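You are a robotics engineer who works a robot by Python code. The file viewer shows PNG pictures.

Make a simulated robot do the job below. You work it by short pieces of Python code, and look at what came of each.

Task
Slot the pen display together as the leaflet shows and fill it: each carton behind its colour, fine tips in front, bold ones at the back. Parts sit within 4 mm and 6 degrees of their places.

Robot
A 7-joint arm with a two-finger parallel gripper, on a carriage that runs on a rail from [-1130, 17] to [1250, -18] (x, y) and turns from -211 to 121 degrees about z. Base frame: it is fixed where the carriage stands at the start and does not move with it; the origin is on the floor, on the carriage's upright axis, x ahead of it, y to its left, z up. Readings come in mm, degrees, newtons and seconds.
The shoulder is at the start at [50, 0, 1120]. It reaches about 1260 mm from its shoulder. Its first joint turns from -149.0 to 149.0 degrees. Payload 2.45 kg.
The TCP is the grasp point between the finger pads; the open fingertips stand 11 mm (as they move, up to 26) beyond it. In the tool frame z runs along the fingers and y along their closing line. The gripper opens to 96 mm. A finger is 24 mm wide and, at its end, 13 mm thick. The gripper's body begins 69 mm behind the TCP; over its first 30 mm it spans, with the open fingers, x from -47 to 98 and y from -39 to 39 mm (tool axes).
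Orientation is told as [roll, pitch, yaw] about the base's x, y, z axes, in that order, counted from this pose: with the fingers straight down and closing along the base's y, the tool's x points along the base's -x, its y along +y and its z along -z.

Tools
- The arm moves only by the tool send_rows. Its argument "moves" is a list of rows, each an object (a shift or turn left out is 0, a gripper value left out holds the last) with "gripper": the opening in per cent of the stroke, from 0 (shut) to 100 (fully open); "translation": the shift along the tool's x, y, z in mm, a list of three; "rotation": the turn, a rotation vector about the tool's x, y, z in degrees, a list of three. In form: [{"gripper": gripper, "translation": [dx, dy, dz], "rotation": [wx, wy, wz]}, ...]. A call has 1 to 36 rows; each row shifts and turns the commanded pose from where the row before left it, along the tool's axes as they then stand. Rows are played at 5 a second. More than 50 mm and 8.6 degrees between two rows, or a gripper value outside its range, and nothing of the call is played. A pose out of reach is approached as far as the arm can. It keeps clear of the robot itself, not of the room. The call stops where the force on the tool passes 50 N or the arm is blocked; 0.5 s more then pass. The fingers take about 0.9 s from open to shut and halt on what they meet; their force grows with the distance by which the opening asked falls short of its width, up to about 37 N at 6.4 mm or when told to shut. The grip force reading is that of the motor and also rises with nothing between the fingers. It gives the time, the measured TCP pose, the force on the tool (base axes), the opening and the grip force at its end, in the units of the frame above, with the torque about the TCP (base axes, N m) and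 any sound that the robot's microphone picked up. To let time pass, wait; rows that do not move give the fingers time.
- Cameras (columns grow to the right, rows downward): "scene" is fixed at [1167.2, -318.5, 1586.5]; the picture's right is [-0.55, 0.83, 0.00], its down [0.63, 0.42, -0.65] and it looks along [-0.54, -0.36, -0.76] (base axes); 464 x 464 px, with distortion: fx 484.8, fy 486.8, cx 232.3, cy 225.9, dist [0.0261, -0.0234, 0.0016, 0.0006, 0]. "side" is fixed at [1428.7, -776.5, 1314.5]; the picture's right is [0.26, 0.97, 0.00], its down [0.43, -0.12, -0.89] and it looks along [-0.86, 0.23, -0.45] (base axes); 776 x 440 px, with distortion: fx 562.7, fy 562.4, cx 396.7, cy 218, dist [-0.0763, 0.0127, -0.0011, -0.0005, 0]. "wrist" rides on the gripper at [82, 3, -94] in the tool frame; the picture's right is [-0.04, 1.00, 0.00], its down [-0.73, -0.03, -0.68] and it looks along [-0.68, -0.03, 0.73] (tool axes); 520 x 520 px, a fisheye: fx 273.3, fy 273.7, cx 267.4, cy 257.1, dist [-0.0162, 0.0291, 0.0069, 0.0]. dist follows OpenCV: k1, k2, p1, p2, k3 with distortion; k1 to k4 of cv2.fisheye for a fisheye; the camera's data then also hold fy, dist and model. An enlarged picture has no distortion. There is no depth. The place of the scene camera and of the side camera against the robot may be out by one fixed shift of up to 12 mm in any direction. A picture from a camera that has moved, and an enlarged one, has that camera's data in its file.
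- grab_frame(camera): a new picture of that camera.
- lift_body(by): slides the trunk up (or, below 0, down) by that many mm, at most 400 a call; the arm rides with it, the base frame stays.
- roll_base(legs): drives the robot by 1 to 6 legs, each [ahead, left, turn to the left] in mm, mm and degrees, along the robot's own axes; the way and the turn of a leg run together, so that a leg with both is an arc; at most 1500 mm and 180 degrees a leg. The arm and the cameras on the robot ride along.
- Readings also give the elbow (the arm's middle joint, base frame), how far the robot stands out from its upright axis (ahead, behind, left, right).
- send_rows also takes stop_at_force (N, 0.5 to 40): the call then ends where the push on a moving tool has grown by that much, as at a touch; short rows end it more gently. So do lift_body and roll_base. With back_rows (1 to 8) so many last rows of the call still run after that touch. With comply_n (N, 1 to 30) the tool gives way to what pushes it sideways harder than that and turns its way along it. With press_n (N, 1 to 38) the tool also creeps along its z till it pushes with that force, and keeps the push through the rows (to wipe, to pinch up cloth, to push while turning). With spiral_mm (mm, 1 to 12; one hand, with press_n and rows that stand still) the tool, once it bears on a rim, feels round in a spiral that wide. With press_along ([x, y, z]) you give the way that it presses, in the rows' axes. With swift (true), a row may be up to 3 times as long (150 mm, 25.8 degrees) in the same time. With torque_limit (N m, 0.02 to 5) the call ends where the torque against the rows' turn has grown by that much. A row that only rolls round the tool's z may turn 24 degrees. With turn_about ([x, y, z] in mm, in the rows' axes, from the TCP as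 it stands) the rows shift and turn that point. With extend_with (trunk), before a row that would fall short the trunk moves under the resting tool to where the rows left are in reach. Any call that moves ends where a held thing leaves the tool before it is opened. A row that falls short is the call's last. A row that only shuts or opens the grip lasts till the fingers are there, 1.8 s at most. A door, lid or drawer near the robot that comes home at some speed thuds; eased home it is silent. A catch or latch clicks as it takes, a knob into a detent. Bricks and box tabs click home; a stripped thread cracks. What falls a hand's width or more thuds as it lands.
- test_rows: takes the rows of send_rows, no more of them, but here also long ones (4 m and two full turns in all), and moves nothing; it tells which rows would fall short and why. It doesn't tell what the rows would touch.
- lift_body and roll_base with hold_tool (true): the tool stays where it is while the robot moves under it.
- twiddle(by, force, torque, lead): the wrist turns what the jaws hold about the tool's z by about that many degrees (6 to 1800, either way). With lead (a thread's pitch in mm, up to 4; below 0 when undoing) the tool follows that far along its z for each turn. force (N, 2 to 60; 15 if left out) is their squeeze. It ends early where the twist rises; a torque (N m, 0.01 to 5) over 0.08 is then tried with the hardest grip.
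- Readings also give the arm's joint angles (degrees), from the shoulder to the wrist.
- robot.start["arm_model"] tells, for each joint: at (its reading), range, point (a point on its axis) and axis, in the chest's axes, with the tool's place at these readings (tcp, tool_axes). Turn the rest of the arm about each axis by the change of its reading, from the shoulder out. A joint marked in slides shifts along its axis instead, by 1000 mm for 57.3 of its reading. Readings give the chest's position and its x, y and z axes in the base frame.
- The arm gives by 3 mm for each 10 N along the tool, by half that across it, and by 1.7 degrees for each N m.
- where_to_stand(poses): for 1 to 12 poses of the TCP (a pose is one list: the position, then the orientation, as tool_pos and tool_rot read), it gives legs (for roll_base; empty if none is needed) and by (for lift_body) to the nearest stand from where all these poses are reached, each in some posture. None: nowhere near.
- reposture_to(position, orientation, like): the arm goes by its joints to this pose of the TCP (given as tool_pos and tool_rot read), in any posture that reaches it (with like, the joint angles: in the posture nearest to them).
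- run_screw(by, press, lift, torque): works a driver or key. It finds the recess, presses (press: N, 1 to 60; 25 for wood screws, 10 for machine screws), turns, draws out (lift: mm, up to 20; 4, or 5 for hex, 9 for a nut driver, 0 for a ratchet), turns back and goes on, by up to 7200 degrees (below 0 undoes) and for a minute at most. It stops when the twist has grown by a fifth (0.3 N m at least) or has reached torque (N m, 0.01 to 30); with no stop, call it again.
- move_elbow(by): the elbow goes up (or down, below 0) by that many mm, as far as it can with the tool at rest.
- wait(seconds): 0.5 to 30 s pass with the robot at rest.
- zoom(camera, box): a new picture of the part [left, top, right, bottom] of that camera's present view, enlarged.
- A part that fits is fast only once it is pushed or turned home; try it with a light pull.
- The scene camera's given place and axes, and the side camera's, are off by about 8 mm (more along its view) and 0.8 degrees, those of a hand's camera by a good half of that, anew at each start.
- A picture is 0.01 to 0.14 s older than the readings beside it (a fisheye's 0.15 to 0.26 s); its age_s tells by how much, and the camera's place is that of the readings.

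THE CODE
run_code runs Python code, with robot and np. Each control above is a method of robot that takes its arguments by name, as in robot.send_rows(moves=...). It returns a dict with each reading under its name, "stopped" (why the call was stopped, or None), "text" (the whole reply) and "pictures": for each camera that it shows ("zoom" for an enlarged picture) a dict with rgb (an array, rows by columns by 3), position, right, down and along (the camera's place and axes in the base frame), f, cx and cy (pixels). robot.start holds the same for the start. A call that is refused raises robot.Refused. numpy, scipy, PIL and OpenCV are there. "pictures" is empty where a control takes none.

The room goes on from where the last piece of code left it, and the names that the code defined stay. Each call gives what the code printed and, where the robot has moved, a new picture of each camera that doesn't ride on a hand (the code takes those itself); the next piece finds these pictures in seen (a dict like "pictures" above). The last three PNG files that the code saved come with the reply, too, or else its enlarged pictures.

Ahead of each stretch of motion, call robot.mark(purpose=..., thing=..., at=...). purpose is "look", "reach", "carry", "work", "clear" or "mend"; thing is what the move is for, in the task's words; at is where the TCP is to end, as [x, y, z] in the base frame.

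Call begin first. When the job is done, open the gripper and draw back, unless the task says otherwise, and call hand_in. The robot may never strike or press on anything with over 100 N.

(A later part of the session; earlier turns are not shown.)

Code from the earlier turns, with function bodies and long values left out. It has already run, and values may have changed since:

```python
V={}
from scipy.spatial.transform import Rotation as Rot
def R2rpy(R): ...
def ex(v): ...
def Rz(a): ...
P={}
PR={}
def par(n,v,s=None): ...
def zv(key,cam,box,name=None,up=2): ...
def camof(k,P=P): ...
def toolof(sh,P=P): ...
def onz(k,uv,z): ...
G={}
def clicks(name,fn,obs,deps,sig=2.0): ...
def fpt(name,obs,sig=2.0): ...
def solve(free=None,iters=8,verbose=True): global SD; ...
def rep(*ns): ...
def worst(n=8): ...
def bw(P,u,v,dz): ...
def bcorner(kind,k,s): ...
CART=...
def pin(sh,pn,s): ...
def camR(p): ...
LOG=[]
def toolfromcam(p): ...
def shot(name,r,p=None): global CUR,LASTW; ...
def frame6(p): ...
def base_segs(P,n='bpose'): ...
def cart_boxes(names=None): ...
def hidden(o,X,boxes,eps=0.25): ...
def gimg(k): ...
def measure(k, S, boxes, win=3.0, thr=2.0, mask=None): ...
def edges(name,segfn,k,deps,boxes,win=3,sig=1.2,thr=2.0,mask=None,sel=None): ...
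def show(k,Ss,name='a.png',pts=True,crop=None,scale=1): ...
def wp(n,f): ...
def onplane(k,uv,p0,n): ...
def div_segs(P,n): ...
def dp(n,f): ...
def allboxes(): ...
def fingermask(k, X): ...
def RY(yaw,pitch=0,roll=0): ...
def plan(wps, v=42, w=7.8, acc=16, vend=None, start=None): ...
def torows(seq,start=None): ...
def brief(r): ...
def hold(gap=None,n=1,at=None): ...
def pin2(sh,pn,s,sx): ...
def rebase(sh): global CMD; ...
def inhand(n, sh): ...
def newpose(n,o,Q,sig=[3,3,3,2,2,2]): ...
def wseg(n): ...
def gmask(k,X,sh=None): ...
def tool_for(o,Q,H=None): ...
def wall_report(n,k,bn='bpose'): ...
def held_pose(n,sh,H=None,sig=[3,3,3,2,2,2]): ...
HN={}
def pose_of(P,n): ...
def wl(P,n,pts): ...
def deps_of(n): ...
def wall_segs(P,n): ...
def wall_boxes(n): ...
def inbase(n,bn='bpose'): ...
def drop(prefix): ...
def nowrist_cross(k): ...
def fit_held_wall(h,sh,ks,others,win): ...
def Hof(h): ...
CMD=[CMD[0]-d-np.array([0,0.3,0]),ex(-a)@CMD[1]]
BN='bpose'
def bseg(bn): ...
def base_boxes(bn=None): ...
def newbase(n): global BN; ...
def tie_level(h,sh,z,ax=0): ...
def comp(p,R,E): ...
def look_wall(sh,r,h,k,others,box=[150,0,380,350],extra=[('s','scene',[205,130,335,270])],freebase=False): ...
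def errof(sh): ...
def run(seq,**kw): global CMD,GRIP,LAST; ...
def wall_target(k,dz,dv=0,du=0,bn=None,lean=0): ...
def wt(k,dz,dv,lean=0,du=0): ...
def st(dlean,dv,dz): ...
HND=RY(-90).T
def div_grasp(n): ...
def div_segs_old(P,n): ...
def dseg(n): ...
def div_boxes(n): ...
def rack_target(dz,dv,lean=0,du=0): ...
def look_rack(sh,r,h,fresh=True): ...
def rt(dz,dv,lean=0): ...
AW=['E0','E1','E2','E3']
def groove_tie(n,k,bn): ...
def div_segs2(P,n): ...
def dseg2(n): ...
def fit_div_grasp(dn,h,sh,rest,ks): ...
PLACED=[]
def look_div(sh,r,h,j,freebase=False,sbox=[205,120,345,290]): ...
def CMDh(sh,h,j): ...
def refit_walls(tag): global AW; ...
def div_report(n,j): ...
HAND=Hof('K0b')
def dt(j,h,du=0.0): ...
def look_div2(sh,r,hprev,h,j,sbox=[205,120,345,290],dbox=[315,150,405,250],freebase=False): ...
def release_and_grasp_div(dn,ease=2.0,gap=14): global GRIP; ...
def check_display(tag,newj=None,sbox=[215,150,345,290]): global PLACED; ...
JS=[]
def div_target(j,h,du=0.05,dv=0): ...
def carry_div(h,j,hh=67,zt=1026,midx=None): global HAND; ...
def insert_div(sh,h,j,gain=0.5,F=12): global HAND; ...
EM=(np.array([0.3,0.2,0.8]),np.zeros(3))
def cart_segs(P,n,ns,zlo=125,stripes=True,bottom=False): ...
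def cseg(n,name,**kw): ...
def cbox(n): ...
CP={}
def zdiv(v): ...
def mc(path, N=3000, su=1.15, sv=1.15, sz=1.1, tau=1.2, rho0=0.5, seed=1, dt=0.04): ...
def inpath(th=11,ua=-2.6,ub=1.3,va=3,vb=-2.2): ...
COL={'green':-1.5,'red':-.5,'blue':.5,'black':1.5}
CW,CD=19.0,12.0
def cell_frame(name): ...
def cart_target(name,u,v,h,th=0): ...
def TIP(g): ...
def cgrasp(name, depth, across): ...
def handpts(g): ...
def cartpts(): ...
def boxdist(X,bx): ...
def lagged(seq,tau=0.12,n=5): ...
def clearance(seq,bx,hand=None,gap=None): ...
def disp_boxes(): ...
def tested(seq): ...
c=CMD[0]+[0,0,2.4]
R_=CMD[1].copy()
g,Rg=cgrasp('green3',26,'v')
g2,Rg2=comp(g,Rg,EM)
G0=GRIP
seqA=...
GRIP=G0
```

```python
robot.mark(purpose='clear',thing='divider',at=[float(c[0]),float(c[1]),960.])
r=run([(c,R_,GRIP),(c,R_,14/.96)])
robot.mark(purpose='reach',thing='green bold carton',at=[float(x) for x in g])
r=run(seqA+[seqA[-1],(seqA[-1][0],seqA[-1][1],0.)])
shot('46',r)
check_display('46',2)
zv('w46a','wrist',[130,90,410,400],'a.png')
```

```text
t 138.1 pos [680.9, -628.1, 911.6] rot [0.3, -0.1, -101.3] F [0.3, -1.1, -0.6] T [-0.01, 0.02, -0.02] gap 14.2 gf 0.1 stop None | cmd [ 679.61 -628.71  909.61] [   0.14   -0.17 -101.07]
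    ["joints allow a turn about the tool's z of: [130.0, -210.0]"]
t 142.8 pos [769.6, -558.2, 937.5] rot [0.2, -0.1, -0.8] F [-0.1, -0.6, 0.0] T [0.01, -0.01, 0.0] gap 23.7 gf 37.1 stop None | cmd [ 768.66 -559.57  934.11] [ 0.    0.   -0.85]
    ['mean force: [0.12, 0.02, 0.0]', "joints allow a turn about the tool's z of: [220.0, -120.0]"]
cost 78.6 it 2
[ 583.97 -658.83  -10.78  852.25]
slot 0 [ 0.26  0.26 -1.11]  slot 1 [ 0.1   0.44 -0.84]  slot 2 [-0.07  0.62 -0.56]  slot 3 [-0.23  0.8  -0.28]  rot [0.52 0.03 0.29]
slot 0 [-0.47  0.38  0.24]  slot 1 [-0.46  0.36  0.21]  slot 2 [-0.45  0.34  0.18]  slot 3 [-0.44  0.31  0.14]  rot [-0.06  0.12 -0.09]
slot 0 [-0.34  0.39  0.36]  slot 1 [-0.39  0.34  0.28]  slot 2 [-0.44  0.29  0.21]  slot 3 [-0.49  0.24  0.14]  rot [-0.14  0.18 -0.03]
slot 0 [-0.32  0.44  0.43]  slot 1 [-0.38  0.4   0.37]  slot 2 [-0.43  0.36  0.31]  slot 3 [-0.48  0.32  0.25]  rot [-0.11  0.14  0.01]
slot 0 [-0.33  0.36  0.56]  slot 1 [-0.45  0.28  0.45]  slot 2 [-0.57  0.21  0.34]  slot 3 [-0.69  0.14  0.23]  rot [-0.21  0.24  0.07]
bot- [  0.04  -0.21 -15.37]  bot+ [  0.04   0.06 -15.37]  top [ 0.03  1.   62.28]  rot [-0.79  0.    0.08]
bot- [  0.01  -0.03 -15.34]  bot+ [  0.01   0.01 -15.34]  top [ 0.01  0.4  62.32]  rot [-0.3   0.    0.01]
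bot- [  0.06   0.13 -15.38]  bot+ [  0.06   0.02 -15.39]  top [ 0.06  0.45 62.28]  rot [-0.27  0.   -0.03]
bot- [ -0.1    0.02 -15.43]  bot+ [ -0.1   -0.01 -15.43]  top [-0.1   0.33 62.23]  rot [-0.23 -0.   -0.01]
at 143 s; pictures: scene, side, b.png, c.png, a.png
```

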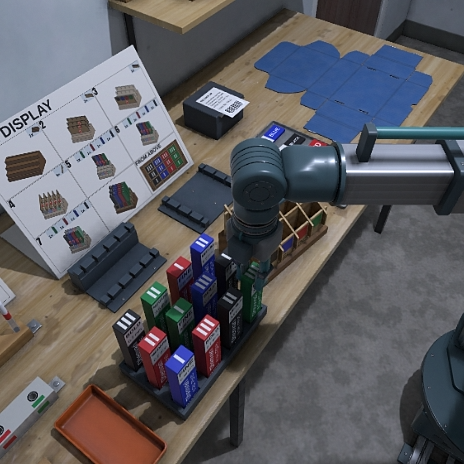

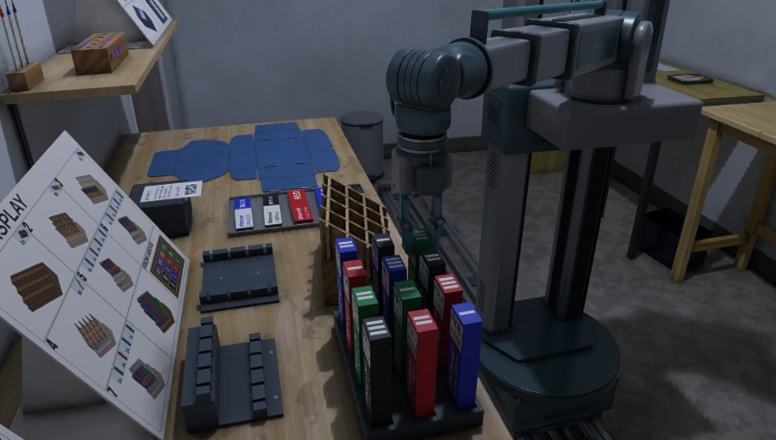

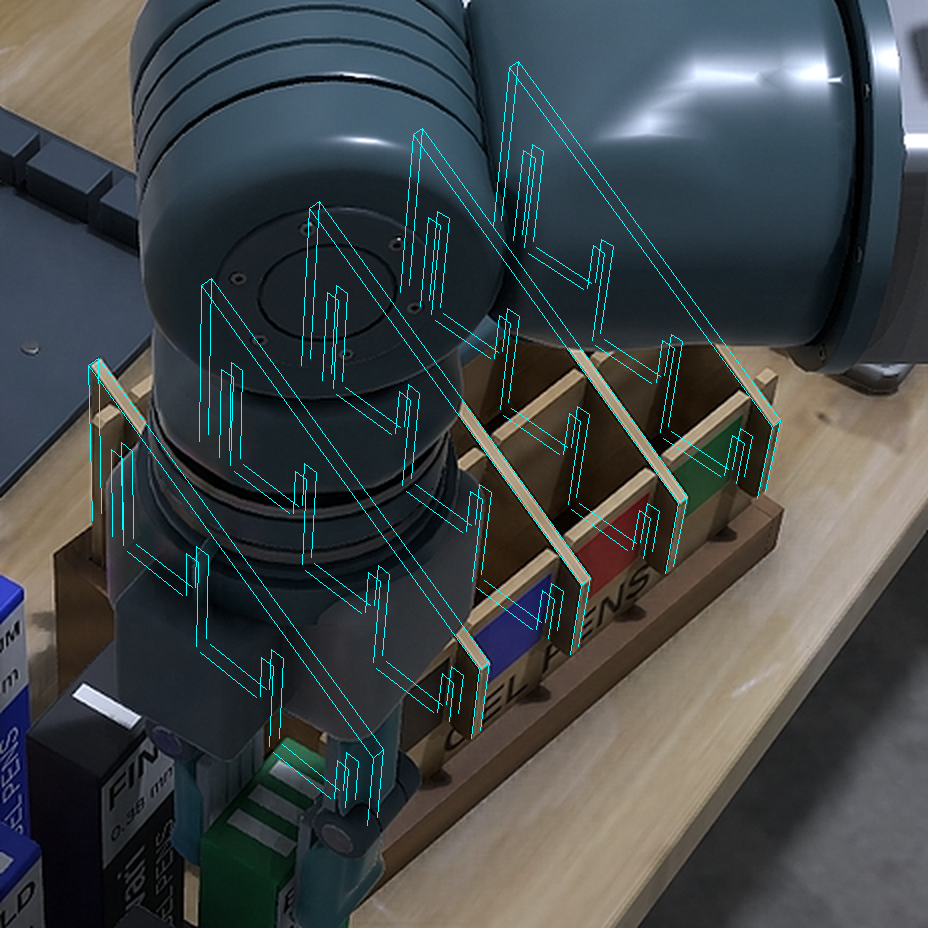

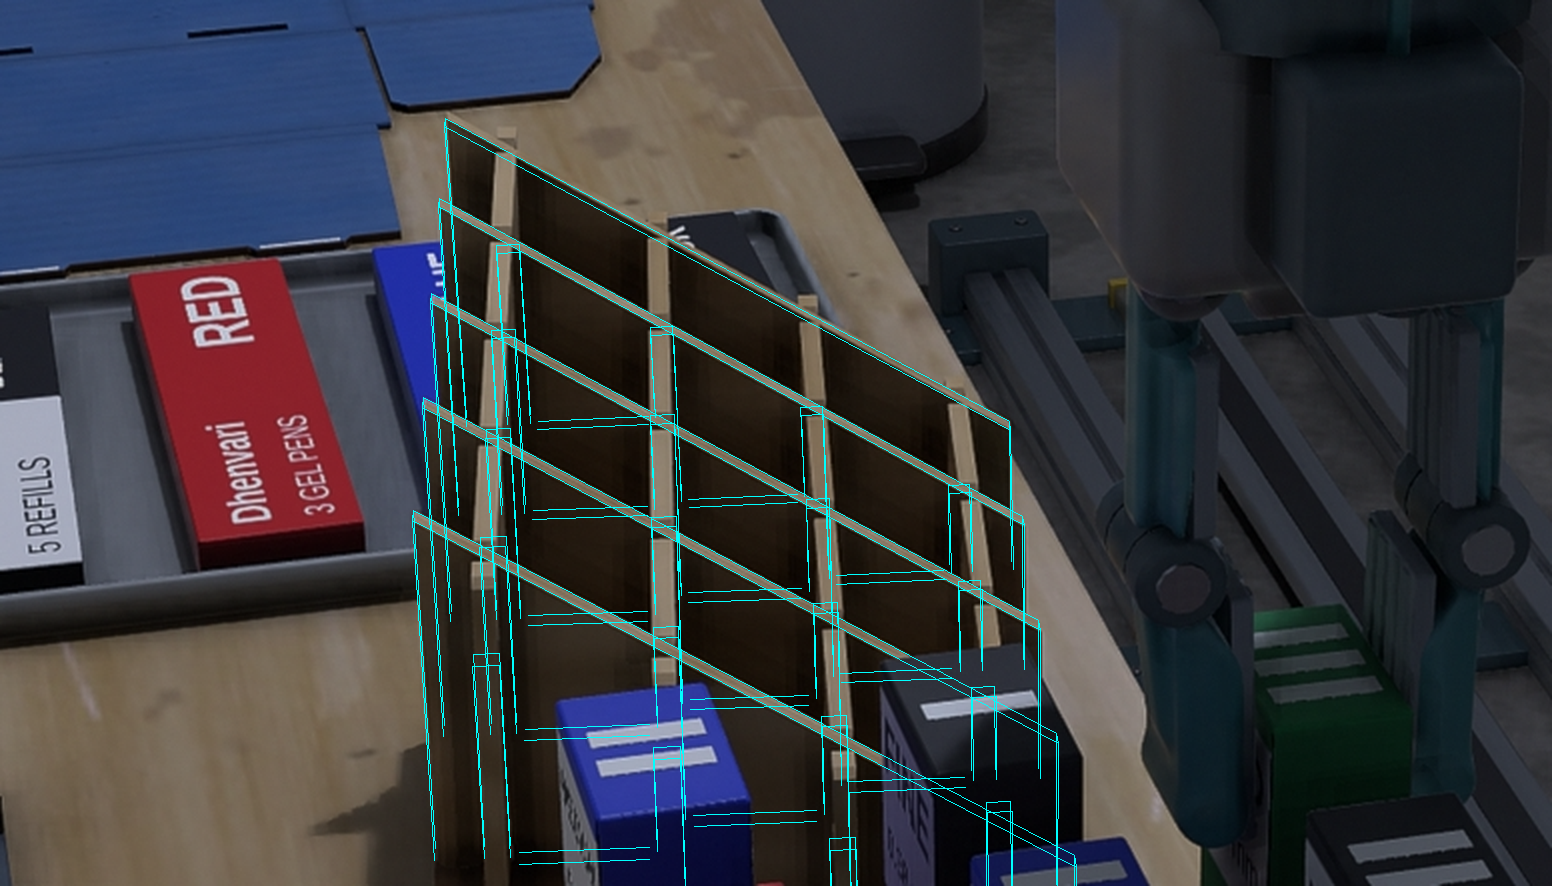

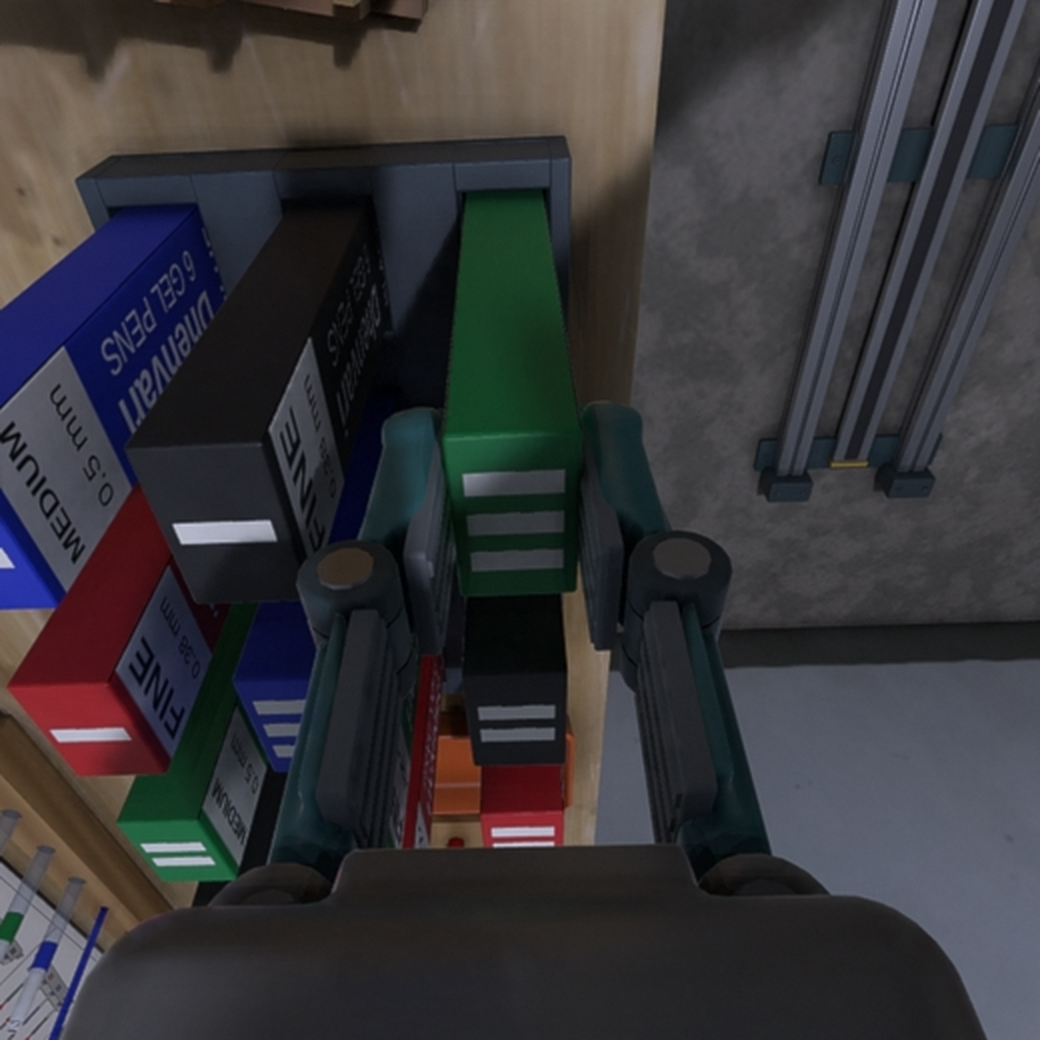

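```python
HNV=np.diag([-1.,1,-1]);INTRAY=list(CART);INDISP={}
def fit_cgrasp(name,sh,across,ks):
    h='G_'+name;t,R=toolof(sh);o,Q=frame6(P[CP[name]]);a=R.T@(o-t);HN[h]=(HNV if across=='v' else HND).copy()
    rv=Rot.from_matrix(HN[h].T@R.T@Q).as_rotvec(degrees=True)
    if across=='v': par(h,[a[0],0.15,a[2],0,rv[1],0],[1.5,.3,1.5,.3,.5,.3])
    else: par(h,[a[0],0.15,a[2],rv[0],0,0],[1.5,.3,1.5,.5,.3,.3])
    n=(h,sh)
    if name in INTRAY: INTRAY.remove(name)
    G['lvl'+h]=(lambda P:np.array([(pose_of(P,n)[0][2]-927.75)/.3]),{h,'shot_'+sh})
    for win in (5,3,2):
        bx=sum([cbox(CP[m]) for m in INTRAY],[])+cbox(n)
        for k in ks:
            edges(h,cseg(n,name,zlo=118),k,deps_of(n),bx,win,mask=gmask)
            if V[k]['cam']=='wrist':
                for m in INTRAY: edges(CP[m],cseg(CP[m],m,zlo=118),k,[CP[m]],bx,win,mask=gmask)
        solve(free=[h,'shot_'+sh],iters=3,verbose=win==2)
    print('H',P[h].round(2),SD[h].round(2),'err',[e.round(2) for e in errof(sh)],P['shot_'+sh].round(2))
    return h
zv('d46','side',[370,190,480,330]);zv('s46','scene',[200,230,300,340])
h=fit_cgrasp('green3','46','v',['w46a','d46','s46'])
show('w46a',[],'a.png')
def carry_seq(name,h,path0,E=None,zb=945,over=22):
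    global HAND
    HAND=Hof(h);E=E or EM2
    pT,RT=comp(*tool_for(*cart_target(name,*path0)),E);c=CMD[0].copy();R0=CMD[1]
    lift=zb-(927.7-P['cdim'][2]);top=c+[0,0,lift]
    _,Rc=cart_target(name,*path0);ax=Rc[:,2]
    # point on the carton's own axis, above the mouth
    ob,_=cart_target(name,*path0);bz=(ob-ax*P['cdim'][2])[2];s=max(over,(zb-bz)/ax[2])
    pA=pT+ax*s
    seq=plan([(c+[0,0,lift*.55],None,10,None),(top+[0,0,8],ex(Rot.from_matrix(RT@R0.T).as_rotvec(degrees=True)*.05)@R0,32,None),(pA,RT,min(30,s*.8),None),(pT,None,0,None)],v=46,acc=16,vend=8)
    return seq
EM2=(np.array([.6,.5,2.2]),np.zeros(3))
IP=inpath(th=12,ua=-2.6,ub=1.4,va=2.5,vb=-2.1)
seq=carry_seq('green3',h,IP[0])
def obst(): return disp_boxes()+sum([cbox(CP[n]) for n in INTRAY],[])+sum([cbox(m) for m in INDISP.values()],[])
print(len(seq),clearance(seq,obst(),HAND,24))
for s in seq: print(s[0].round(1),R2rpy(s[1]).round(1))
tested(seq)
```

```text
cost 40.1 it 2
H [ 1.04  0.23  9.78 -0.51 -0.21 -0.02] [0.13 0.09 0.16 0.1  0.17 0.19] err [array([1.18, 1.35, 3.53]), array([ 0.12, -0.13,  0.04])] [-0.75  0.21 -0.56 -0.02  0.02 -0.01]
14 [14.1 14.1 14.1 24.2 24.9 21.4 20.3 38.3 44.9 32.1 25.6 13.2  3.2  2.2  2.3  2.3]
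[ 768.7 -559.6  941.9] [ 0.   0.  -0.8]
[ 768.7 -559.6  963.8] [ 0.   0.  -0.8]
[ 768.7 -559.6  999.9] [ 0.   0.  -0.8]
[ 768.7 -559.6 1043.1] [ 0.   0.1 -1. ]
[ 768.  -559.8 1086.2] [ 0.1  0.4 -1.2]
[ 737.9 -570.8 1107.9] [ 0.3  2.3 -2.7]
[ 697.4 -585.6 1105.8] [ 0.4  4.5 -4.5]
[ 656.8 -600.4 1103.8] [ 0.5  6.7 -6.3]
[ 619.9 -613.9 1102. ] [ 0.6  8.8 -8. ]
[ 589.6 -625.  1100.5] [ 0.6 10.4 -9.3]
[ 569.7 -632.2 1098.5] [  0.5  12.2 -10.8]
[ 556.5 -635.8 1087.3] [  0.5  12.2 -10.8]
[ 553.  -635.8 1076.8] [  0.5  12.2 -10.8]
[ 552.2 -635.7 1072.9] [  0.5  12.2 -10.8]
test: every row is in reach
at 143 s; pictures: scene, side, a.png
```

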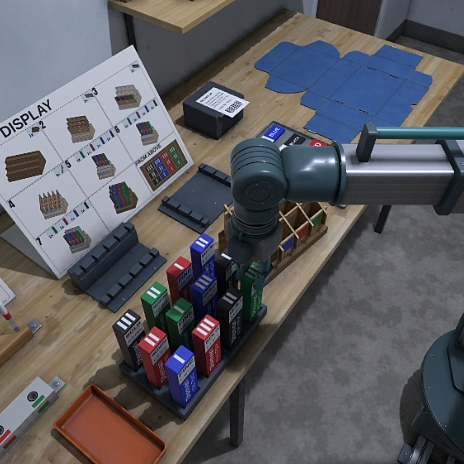

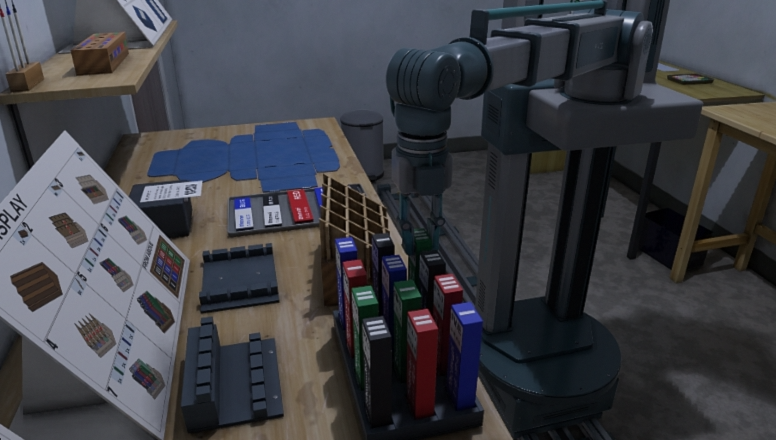

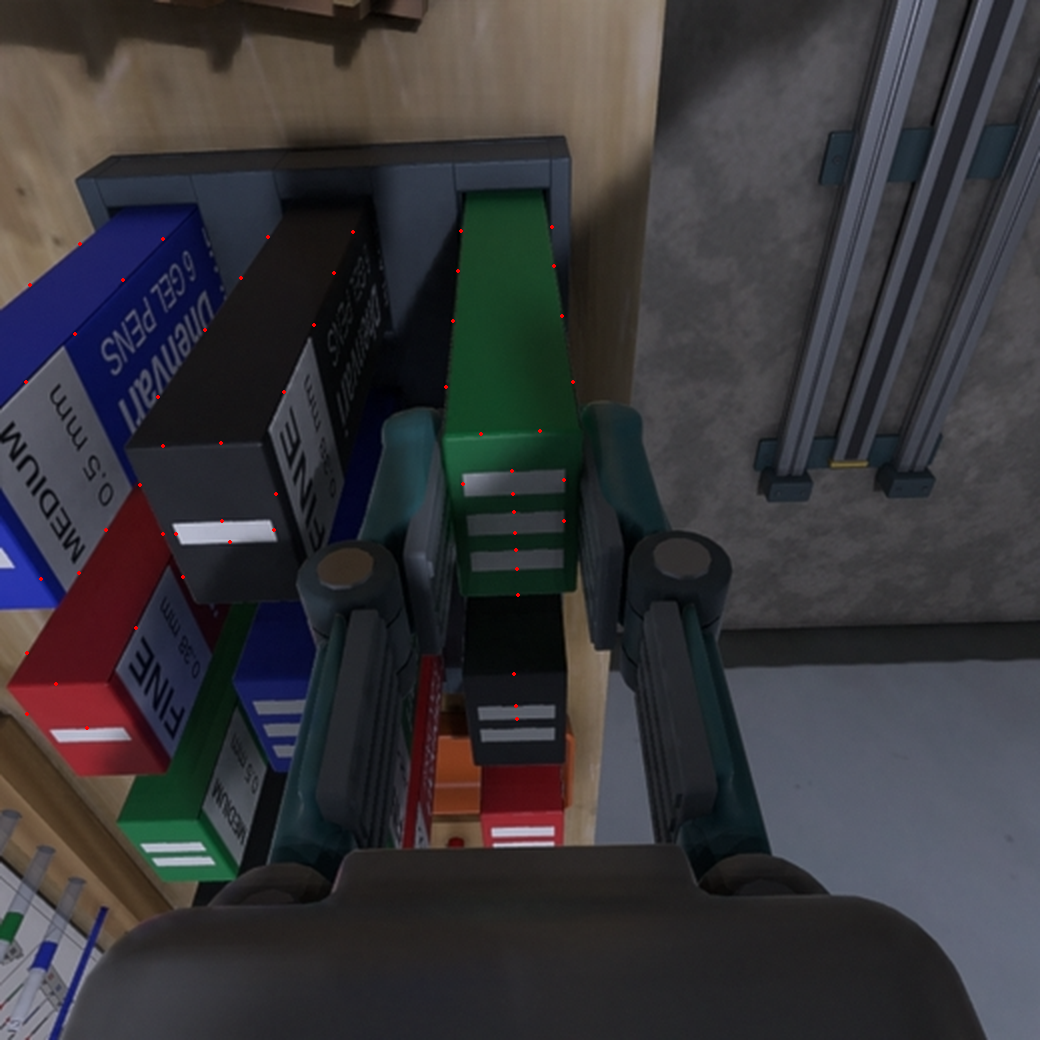

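```python
P[h][3]*=.5
p0=list(IP[0]);p0[2]+=7
seq=carry_seq('green3',h,p0)
pE,_=tool_for(*cart_target('green3',0,0,0))
robot.mark(purpose='carry',thing='green bold carton',at=[float(x) for x in pE])
r=run(seq+[seq[-1]])
shot('47',r)
def vbox(cam,X,mar=12):
    k={'scene':'s46','side':'d46'}[cam];p=robot.start['pictures'][cam]
    o,R=camof(k);Y=(np.array(X)-o)@R;uv=Y[:,:2]/Y[:,2:]*p['f']+[p['cx'],p['cy']]
    lo=uv.min(0)-mar;hi=uv.max(0)+mar;return [int(lo[0]),int(lo[1]),int(hi[0]),int(hi[1])]
def look_cart(name,sh,hprev,full=True,freeH=False):
    h='G_%s_%s'%(name,sh);HN[h]=HN[hprev];par(h,P[hprev].copy(),[.5,.2,.4,.6,.6,.3]);n=(h,sh)
    O,Q=cell_frame(name);o,Rc=pose_of(P,n)
    X=[O+Q@[x,y,z] for x in(-30,70) for y in(-20,45) for z in(20,65)]+[o+Rc@[x,0,5] for x in(-20,20)]
    zv('w'+sh,'wrist',[150,50,390,330]);zv('s'+sh,'scene',vbox('scene',X,6));zv('d'+sh,'side',vbox('side',X,6));ks=['w'+sh,'s'+sh,'d'+sh]
    newbase('b'+sh);tie_display(sh)
    for win in (7,4,2):
        bx=disp_boxes()+base_boxes()+sum([cbox(CP[m]) for m in INTRAY],[])+sum([cbox(m) for m in INDISP.values()],[])+cbox(n)
        for k in ks:
            edges(h,cseg(n,name,bottom=True),k,deps_of(n)+['cdim'],bx,win,mask=gmask)
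            for m in AW: edges(m,wseg(m),k,[m,'wdim'],bx,min(win,4),mask=gmask,sel=nowrist_cross(k) if k[0]!='w' else None)
            for m in PLACED: edges(m,dseg2(m),k,[m,'ddim'],bx,min(win,3),mask=gmask)
            edges('base',bseg(BN),k,[BN,'bdim'],bx,min(win,3),mask=gmask)
        solve(free=[h,'shot_'+sh,BN]+AW+PLACED+(['cdim'] if freeH else []),iters=3,verbose=win==2)
    o,Rc=pose_of(P,n);O,Q=cell_frame(name);b=Q.T@(o-Rc[:,2]*P['cdim'][2]-O);off=cell_off(name)
    print('bottom uvh',b.round(2),'rot',Rot.from_matrix(Q.T@Rc).as_rotvec(degrees=True).round(2),'cell off',off.round(2),'base',P[BN].round(2))
    print('H',P[h].round(2),SD[h].round(2),'err',[e.round(2) for e in errof(sh)],P['shot_'+sh].round(2),P['cdim'].round(2))
    S=[cart_segs(P,n,int(name[-1]),bottom=True)]
    return h,b,S,ks
def tie_display(tag):
    global AW,PLACED
    refit_walls(tag)
    for k,m in enumerate(AW):
        o,Q=wall_target(k,-15.4,0,0.0);P[m][:]=[*o,0,0,P[BN][2]];PR[m][0][:]=P[m];PR[m][1][:]=[1,1,.2,.6,.05,.3]
    PLACED=[]
    for j in JS:
        n='F%d_%s'%(j,tag);newpose(n,*div_target(j,0),[1,1,.15,.1,.4,.3]);PLACED.append(n)
        def f(P,n=n,j=j,bn=BN):
            x,y,a,z=P[bn];o,R=frame6(P[n]);d=Rz(a).T@(o+R@[0,0,-40]-[x,y,z]);return np.array([(d[0]-j*P['wdim'][3])/.4,(d[1]-1.5*P['bdim'][3])/.5,(P[n][5]-a)/.15])
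        G['tie'+n]=(f,{n,BN})
def cell_off(name):
    # mouth of the cell against its nominal place (u,v)
    O,Q=cell_frame(name);row=3-int(name[-1]);j=int(COL[name[:-1]]+1.5);du=[];dv=[]
    for n,s in((PLACED[j],-1),(PLACED[j+1],1)):
        o,R=frame6(P[n]);X=O+Q@[s*P['wdim'][3]/2,-10,55];du.append(-(R.T@(X-o))[0])
    for m,s,z in((AW[row],-1,58),(AW[row+1],1,40)):
        o,R=frame6(P[m]);X=O+Q@[0,s*P['bdim'][3]/2,z];dv.append(-(R.T@(X-o))[1])
    return np.array([np.mean(du),np.mean(dv)])
PR['cdim'][0][:]=P['cdim'];PR['cdim'][1][:]=[.01,.01,5]
h2,b,S,ks=look_cart('green3','47',h,freeH=True)
for k,f in zip(ks,'abc'): show(k,S,f+'.png')
```

```text
t 146.0 pos [552.4, -634.4, 1083.2] rot [0.3, 12.0, -10.8] F [1.3, -0.4, 0.4] T [-0.03, -0.03, 0.01] gap 23.7 gf 37.0 stop None | cmd [ 552.22 -635.62 1079.86] [  0.26  12.21 -10.75]
    ["joints allow a turn about the tool's z of: [230.0, -110.0]"]
cost 528.5 it 2
bottom uvh [-1.03  0.92 74.29] rot [-0.43 12.13  0.53] cell off [-0.11  0.07] base [ 583.45 -658.06  -10.79  852.25]
H [ 1.09  0.28  9.84 -0.76  0.27  0.33] [0.15 0.08 0.19 0.06 0.08 0.16] err [array([1.89, 0.56, 2.79]), array([-0.01, -0.36,  0.11])] [ 1.05  0.24  0.5   0.01 -0.09 -0.01] [ 18.63  11.81 150.07]
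at 146 s; pictures: scene, side, a.png, b.png, c.png
```

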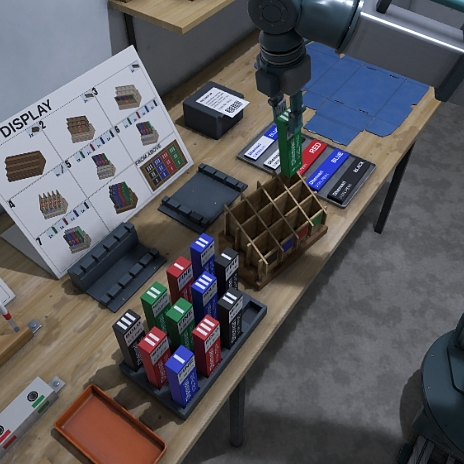

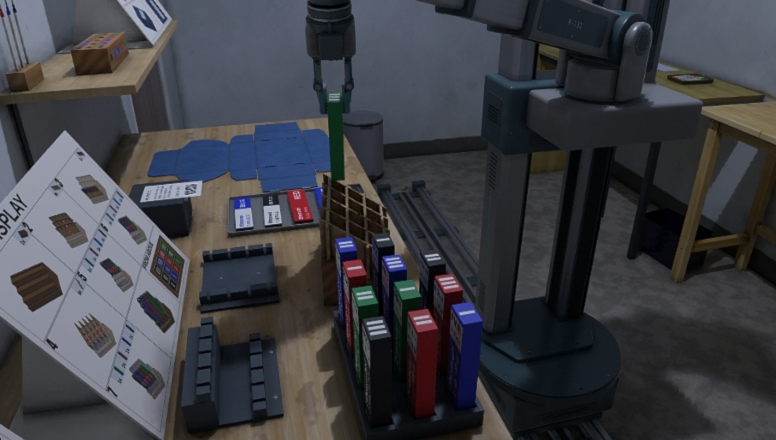

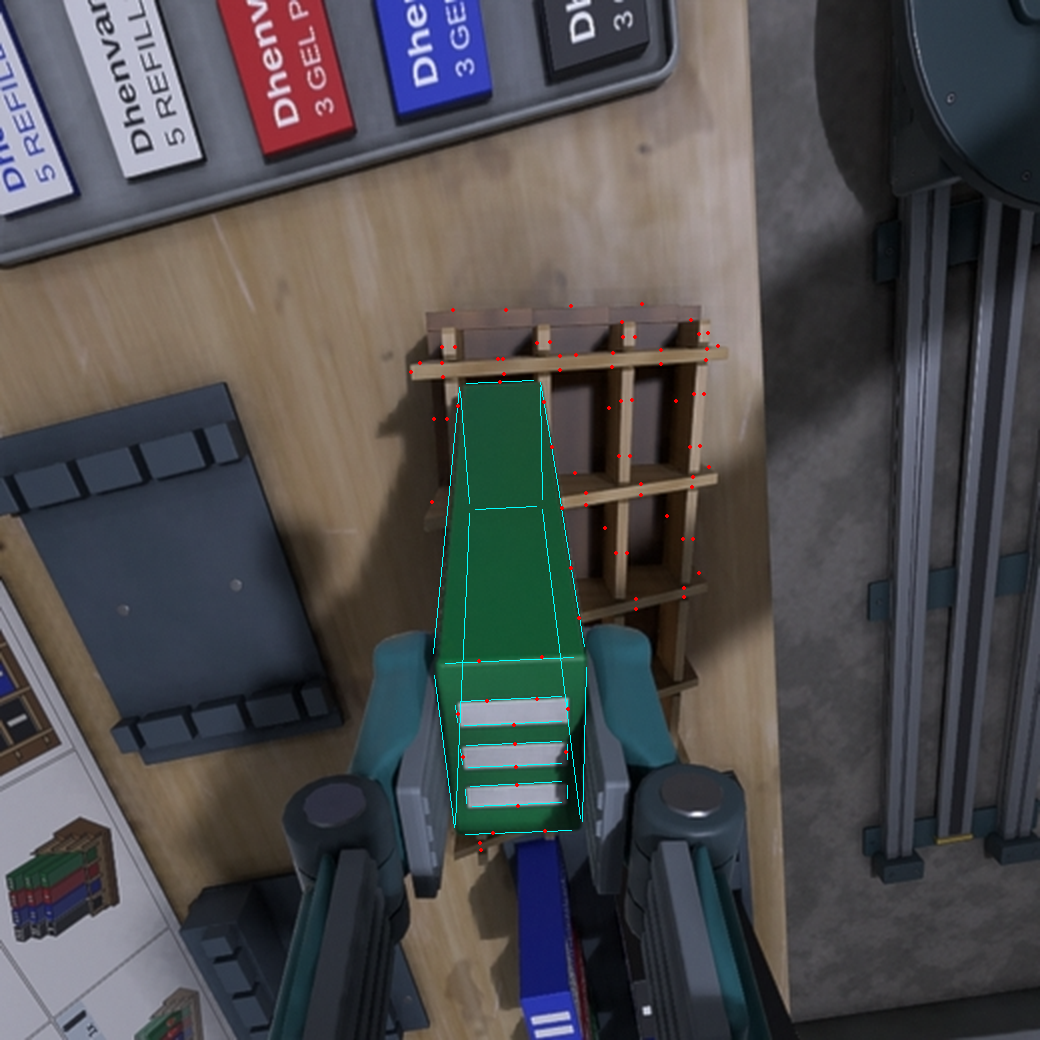

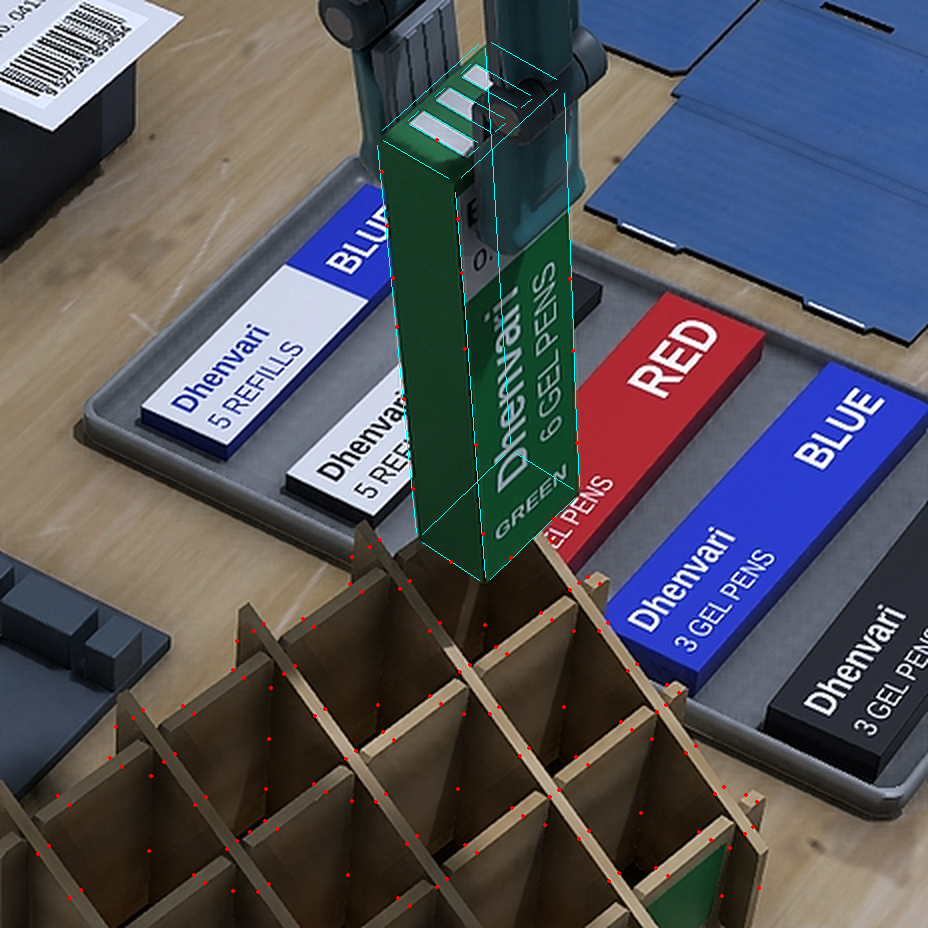

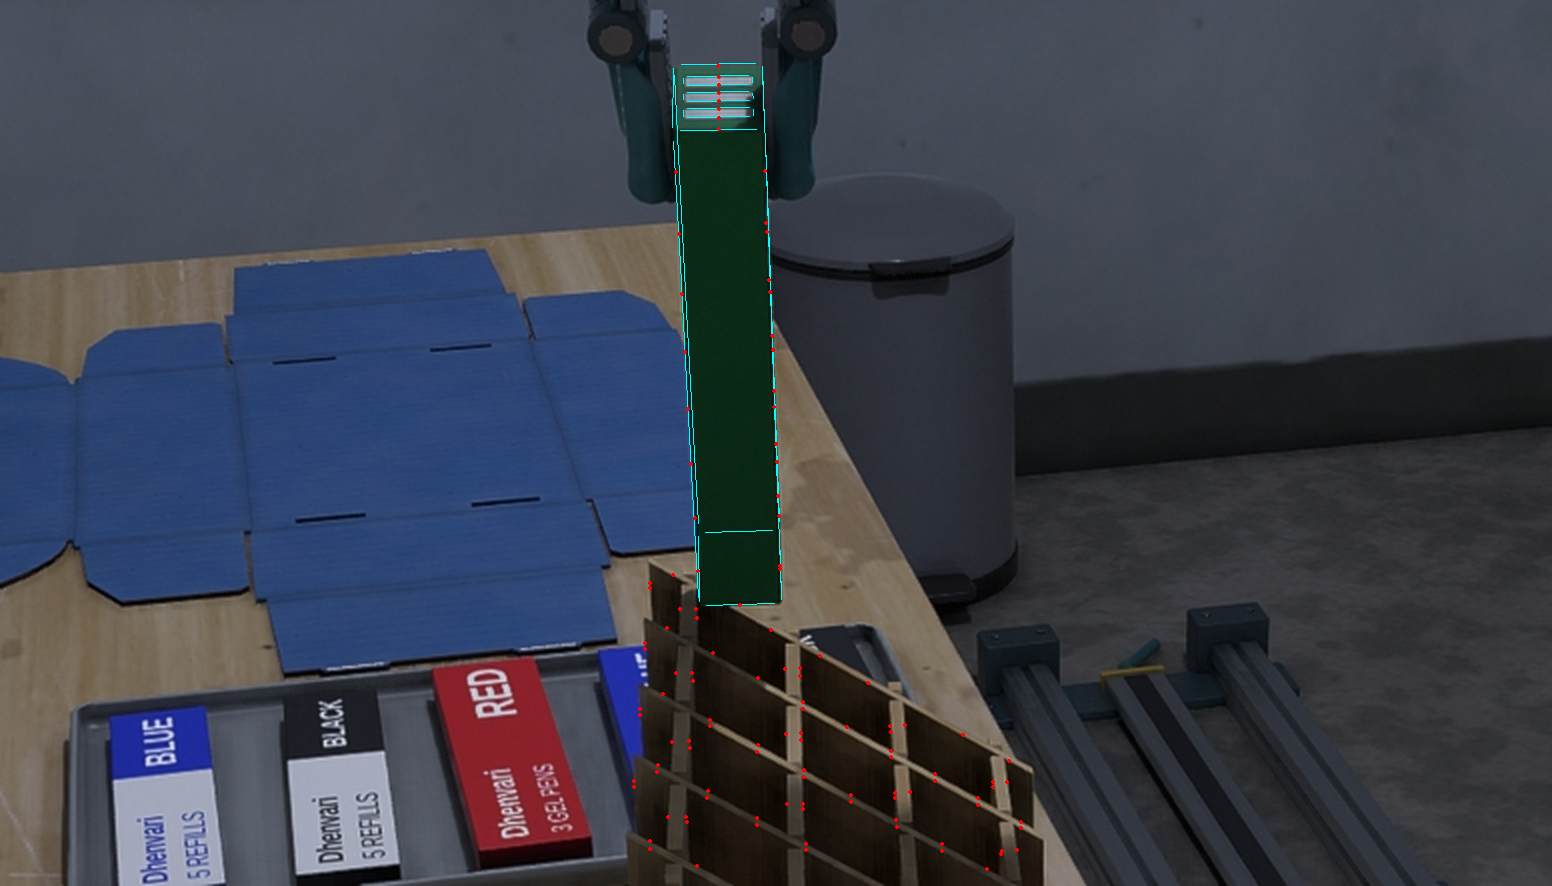

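```python
def insert_seq(name,sh,h,hend,gain=0.55,ip=None,off=None):
    global HAND
    E=errof(sh);HAND=Hof(h);E=(E[0]*gain+EM2[0]*(1-gain),E[1]*gain);off=cell_off(name) if off is None else off
    seq=[]
    for u,v,hh,th in (ip or IP):
        seq.append((*comp(*tool_for(*cart_target(name,u+off[0],v+off[1],hh,th)),E),GRIP))
    if seq[0][0][2]>CMD[0][2]-1.5: seq=seq[1:]
    E2=(E[0]*.5+EM2[0]*.5,E[1]*.5)
    pe,Re=comp(*tool_for(*cart_target(name,off[0]*.5,off[1]*.5,hend,0)),E2)
    n=int(np.ceil(np.linalg.norm(pe-seq[-1][0])/5));p1,R1,_=seq[-1];rv=Rot.from_matrix(Re@R1.T).as_rotvec(degrees=True)
    ss=list(np.linspace(0,1,n+1)[1:]);ss=ss[:-1]+[1-.35/n,1]
    return seq+[(p1+(pe-p1)*s,ex(rv*s)@R1,GRIP) for s in ss]
def look_in(name,sh,r,hprev):
    shot(sh,r);h2,b,S,ks=look_cart(name,sh,hprev)
    return h2,b,S,ks
seq=insert_seq('green3','47',h2,-1.2);tested(seq)
r=run(seq,stop_at_force=10)
h3,b,S,ks=look_in('green3','48',r,h2)
for k,f in zip(ks[:2],'ab'): show(k,S,f+'.png',pts=False)
```

```text
test: every row is in reach
t 150.8 pos [520.9, -631.5, 1012.8] rot [0.7, -0.2, -11.3] F [0.9, -0.3, 4.6] T [0.02, -0.05, 0.03] gap 23.7 gf 36.8 stop None | cmd [ 520.72 -631.67 1008.59] [  0.75  -0.17 -11.15]
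    ["joints allow a turn about the tool's z of: [230.0, -100.0]"]
cost 126.6 it 2
bottom uvh [-0.98  1.2   0.08] rot [ 0.27 -0.25  0.11] cell off [-0.33 -0.13] base [ 583.36 -658.58  -10.8   852.25]
H [ 1.03  0.46  9.71 -0.59 -0.12  0.64] [0.13 0.07 0.16 0.08 0.13 0.15] err [array([-0.7 ,  0.57,  3.52]), array([ 0.12,  0.02, -0.17])] [-0.03 -0.26  0.43 -0.04  0.03  0.01] [ 18.63  11.81 150.07]
at 151 s; pictures: scene, side, a.png, b.png
```

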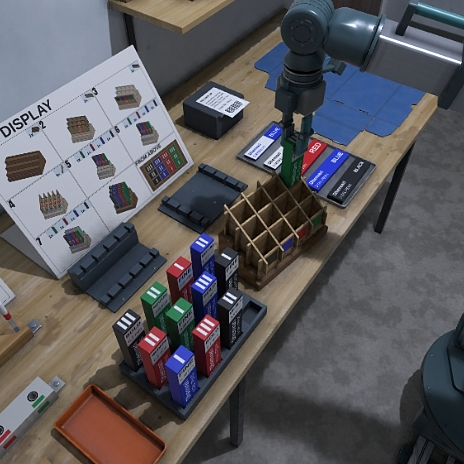

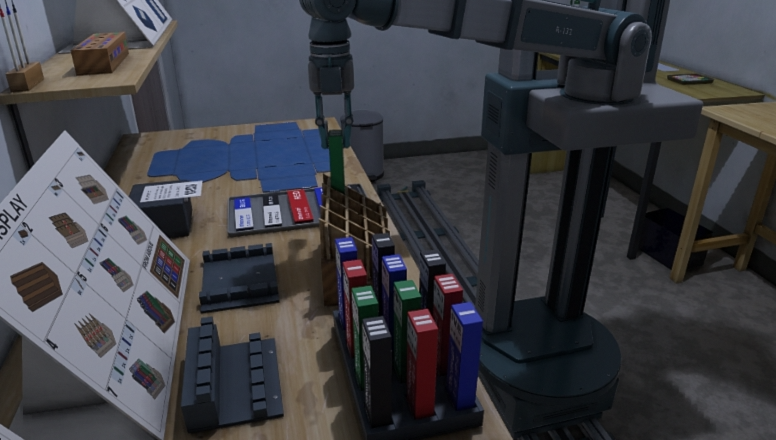

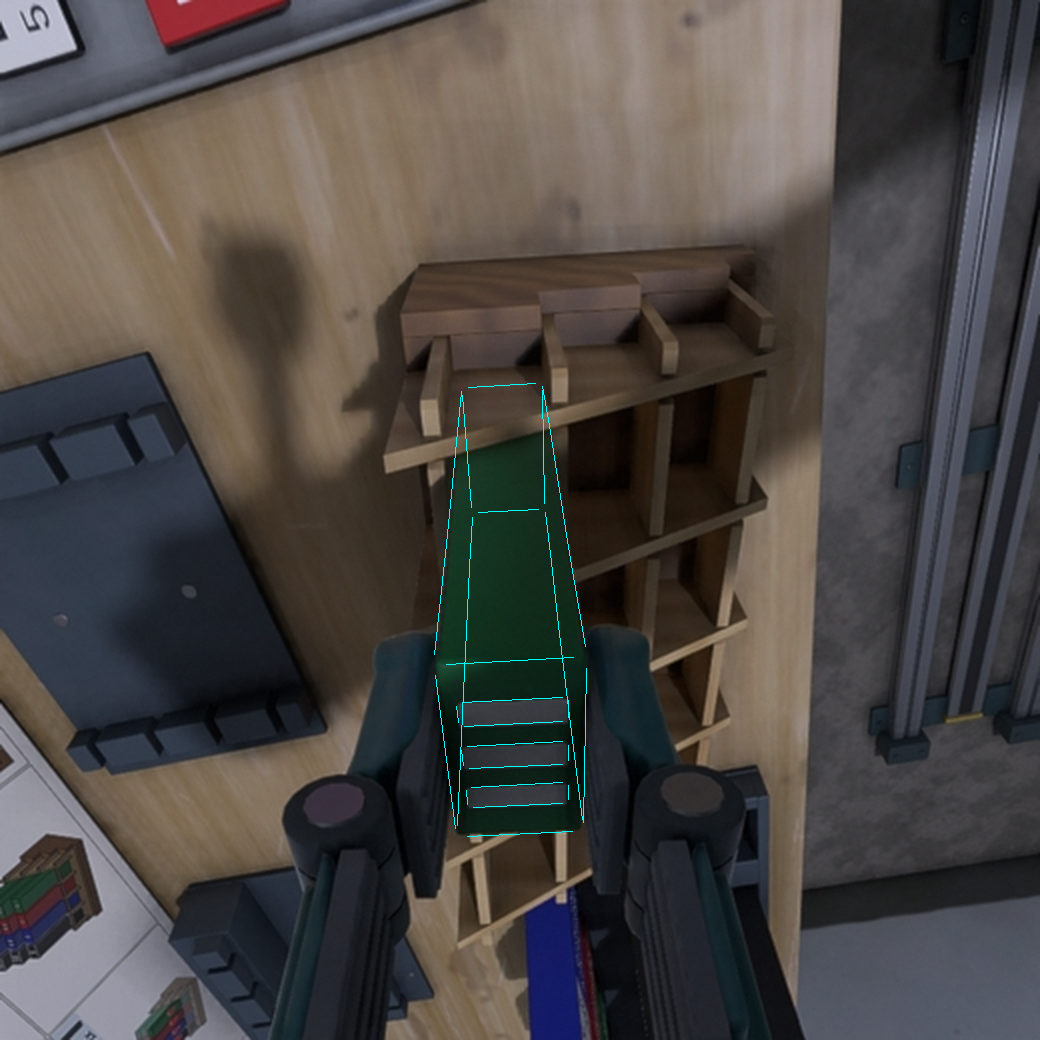

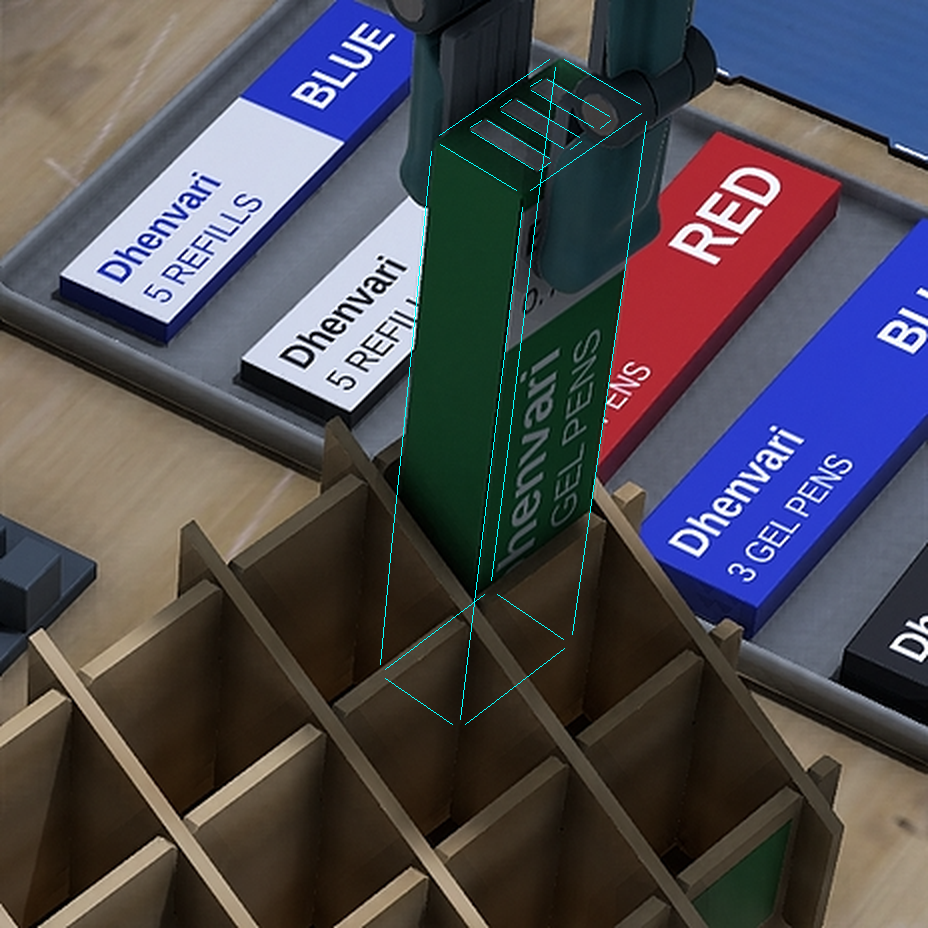

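```python
def cname(n): return '%s %s carton'%(n[:-1],{'1':'fine','2':'medium','3':'bold'}[n[-1]])
def placed(name,tag):
    n='I_%s_%s'%(name,tag);newpose(n,*cart_target(name,0,0,0),[1.5,1.5,2,1,1,2]);INDISP[name]=n
def next_seq_v(nxt,c,R_):
    global GRIP
    g,Rg=cgrasp(nxt,26,'v');g2,Rg2=comp(g,Rg,EM2);U=Rz(P[BN][2])[:,0]
    G0=GRIP;GRIP=36/.96
    p1=c+U*42+[0,0,14]
    seq=plan([(p1,None,14,None),([g2[0],g2[1],992],Rg2,42,None),(g2,None,0,None)],v=46,w=8.2,vend=9,start=[c,R_]);GRIP=G0
    return seq,g
def release_next(name,nxt,seq,g,c,R_,gap,ease=True):
    robot.mark(purpose='clear',thing=cname(name),at=[float(x) for x in seq[1][0]])
    r=run(([(c,R_,GRIP)] if ease else [])+[(c,R_,gap/.96)])
    robot.mark(purpose='reach',thing=cname(nxt),at=[float(x) for x in g])
    return run(seq+[seq[-1],(seq[-1][0],seq[-1][1],0.)])
def grasp_look(name,sh,r,across):
    shot(sh,r);o=P[CP[name]][:3];X=[o+[x,y,z] for x in(-25,25) for y in(-25,25) for z in(-120,15)]
    zv('w'+sh,'wrist',[130,90,410,400]);zv('d'+sh,'side',vbox('side',X,6));zv('s'+sh,'scene',vbox('scene',X,6))
    h=fit_cgrasp(name,sh,across,['w'+sh,'d'+sh,'s'+sh]);show('w'+sh,[],'a.png');return h
placed('green3','48')
c=CMD[0]+[0,0,1.2];R_=CMD[1].copy()
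seq,g=next_seq_v('red3',c,R_);cl=clearance(seq,obst(),gap=36);print(len(seq),cl);tested(seq)
assert cl.min()>4
r=release_next('green3','red3',seq,g,c,R_,36)
h=grasp_look('red3','49',r,'v')
```

```text
14 [ 5.7  5.8  4.8 23.3 60.7 56.7 45.1 41.1 36.9 30.6 11.1  4.8  5.1  5.6  5.6  5.7]
test: every row is in reach
t 151.8 pos [520.9, -631.7, 1012.6] rot [0.7, -0.2, -11.3] F [-0.3, -0.6, 0.3] T [0.03, 0.0, 0.03] gap 36.3 gf 0.1 stop None | cmd [ 520.72 -631.67 1009.79] [  0.75  -0.17 -11.15]
    ["joints allow a turn about the tool's z of: [230.0, -100.0]"]
t 155.8 pos [891.7, -561.1, 936.1] rot [0.4, -0.1, -0.8] F [0.4, 0.4, 0.3] T [-0.01, 0.01, 0.02] gap 23.6 gf 36.7 stop None | cmd [ 892.11 -561.95  932.71] [ 0.    0.   -0.85]
    ['mean force: [-0.12, 0.35, 0.1]', "joints allow a turn about the tool's z of: [210.0, -120.0]"]
cost 95.3 it 2
H [-1.94  0.1   8.37 -0.02 -0.18 -0.14] [0.09 0.09 0.11 0.1  0.1  0.16] err [array([-1.2 ,  0.31,  3.56]), array([ 0.3 , -0.01,  0.12])] [-0.04  0.17  0.71 -0.04  0.05  0.01]
at 156 s; pictures: scene, side, a.png
```

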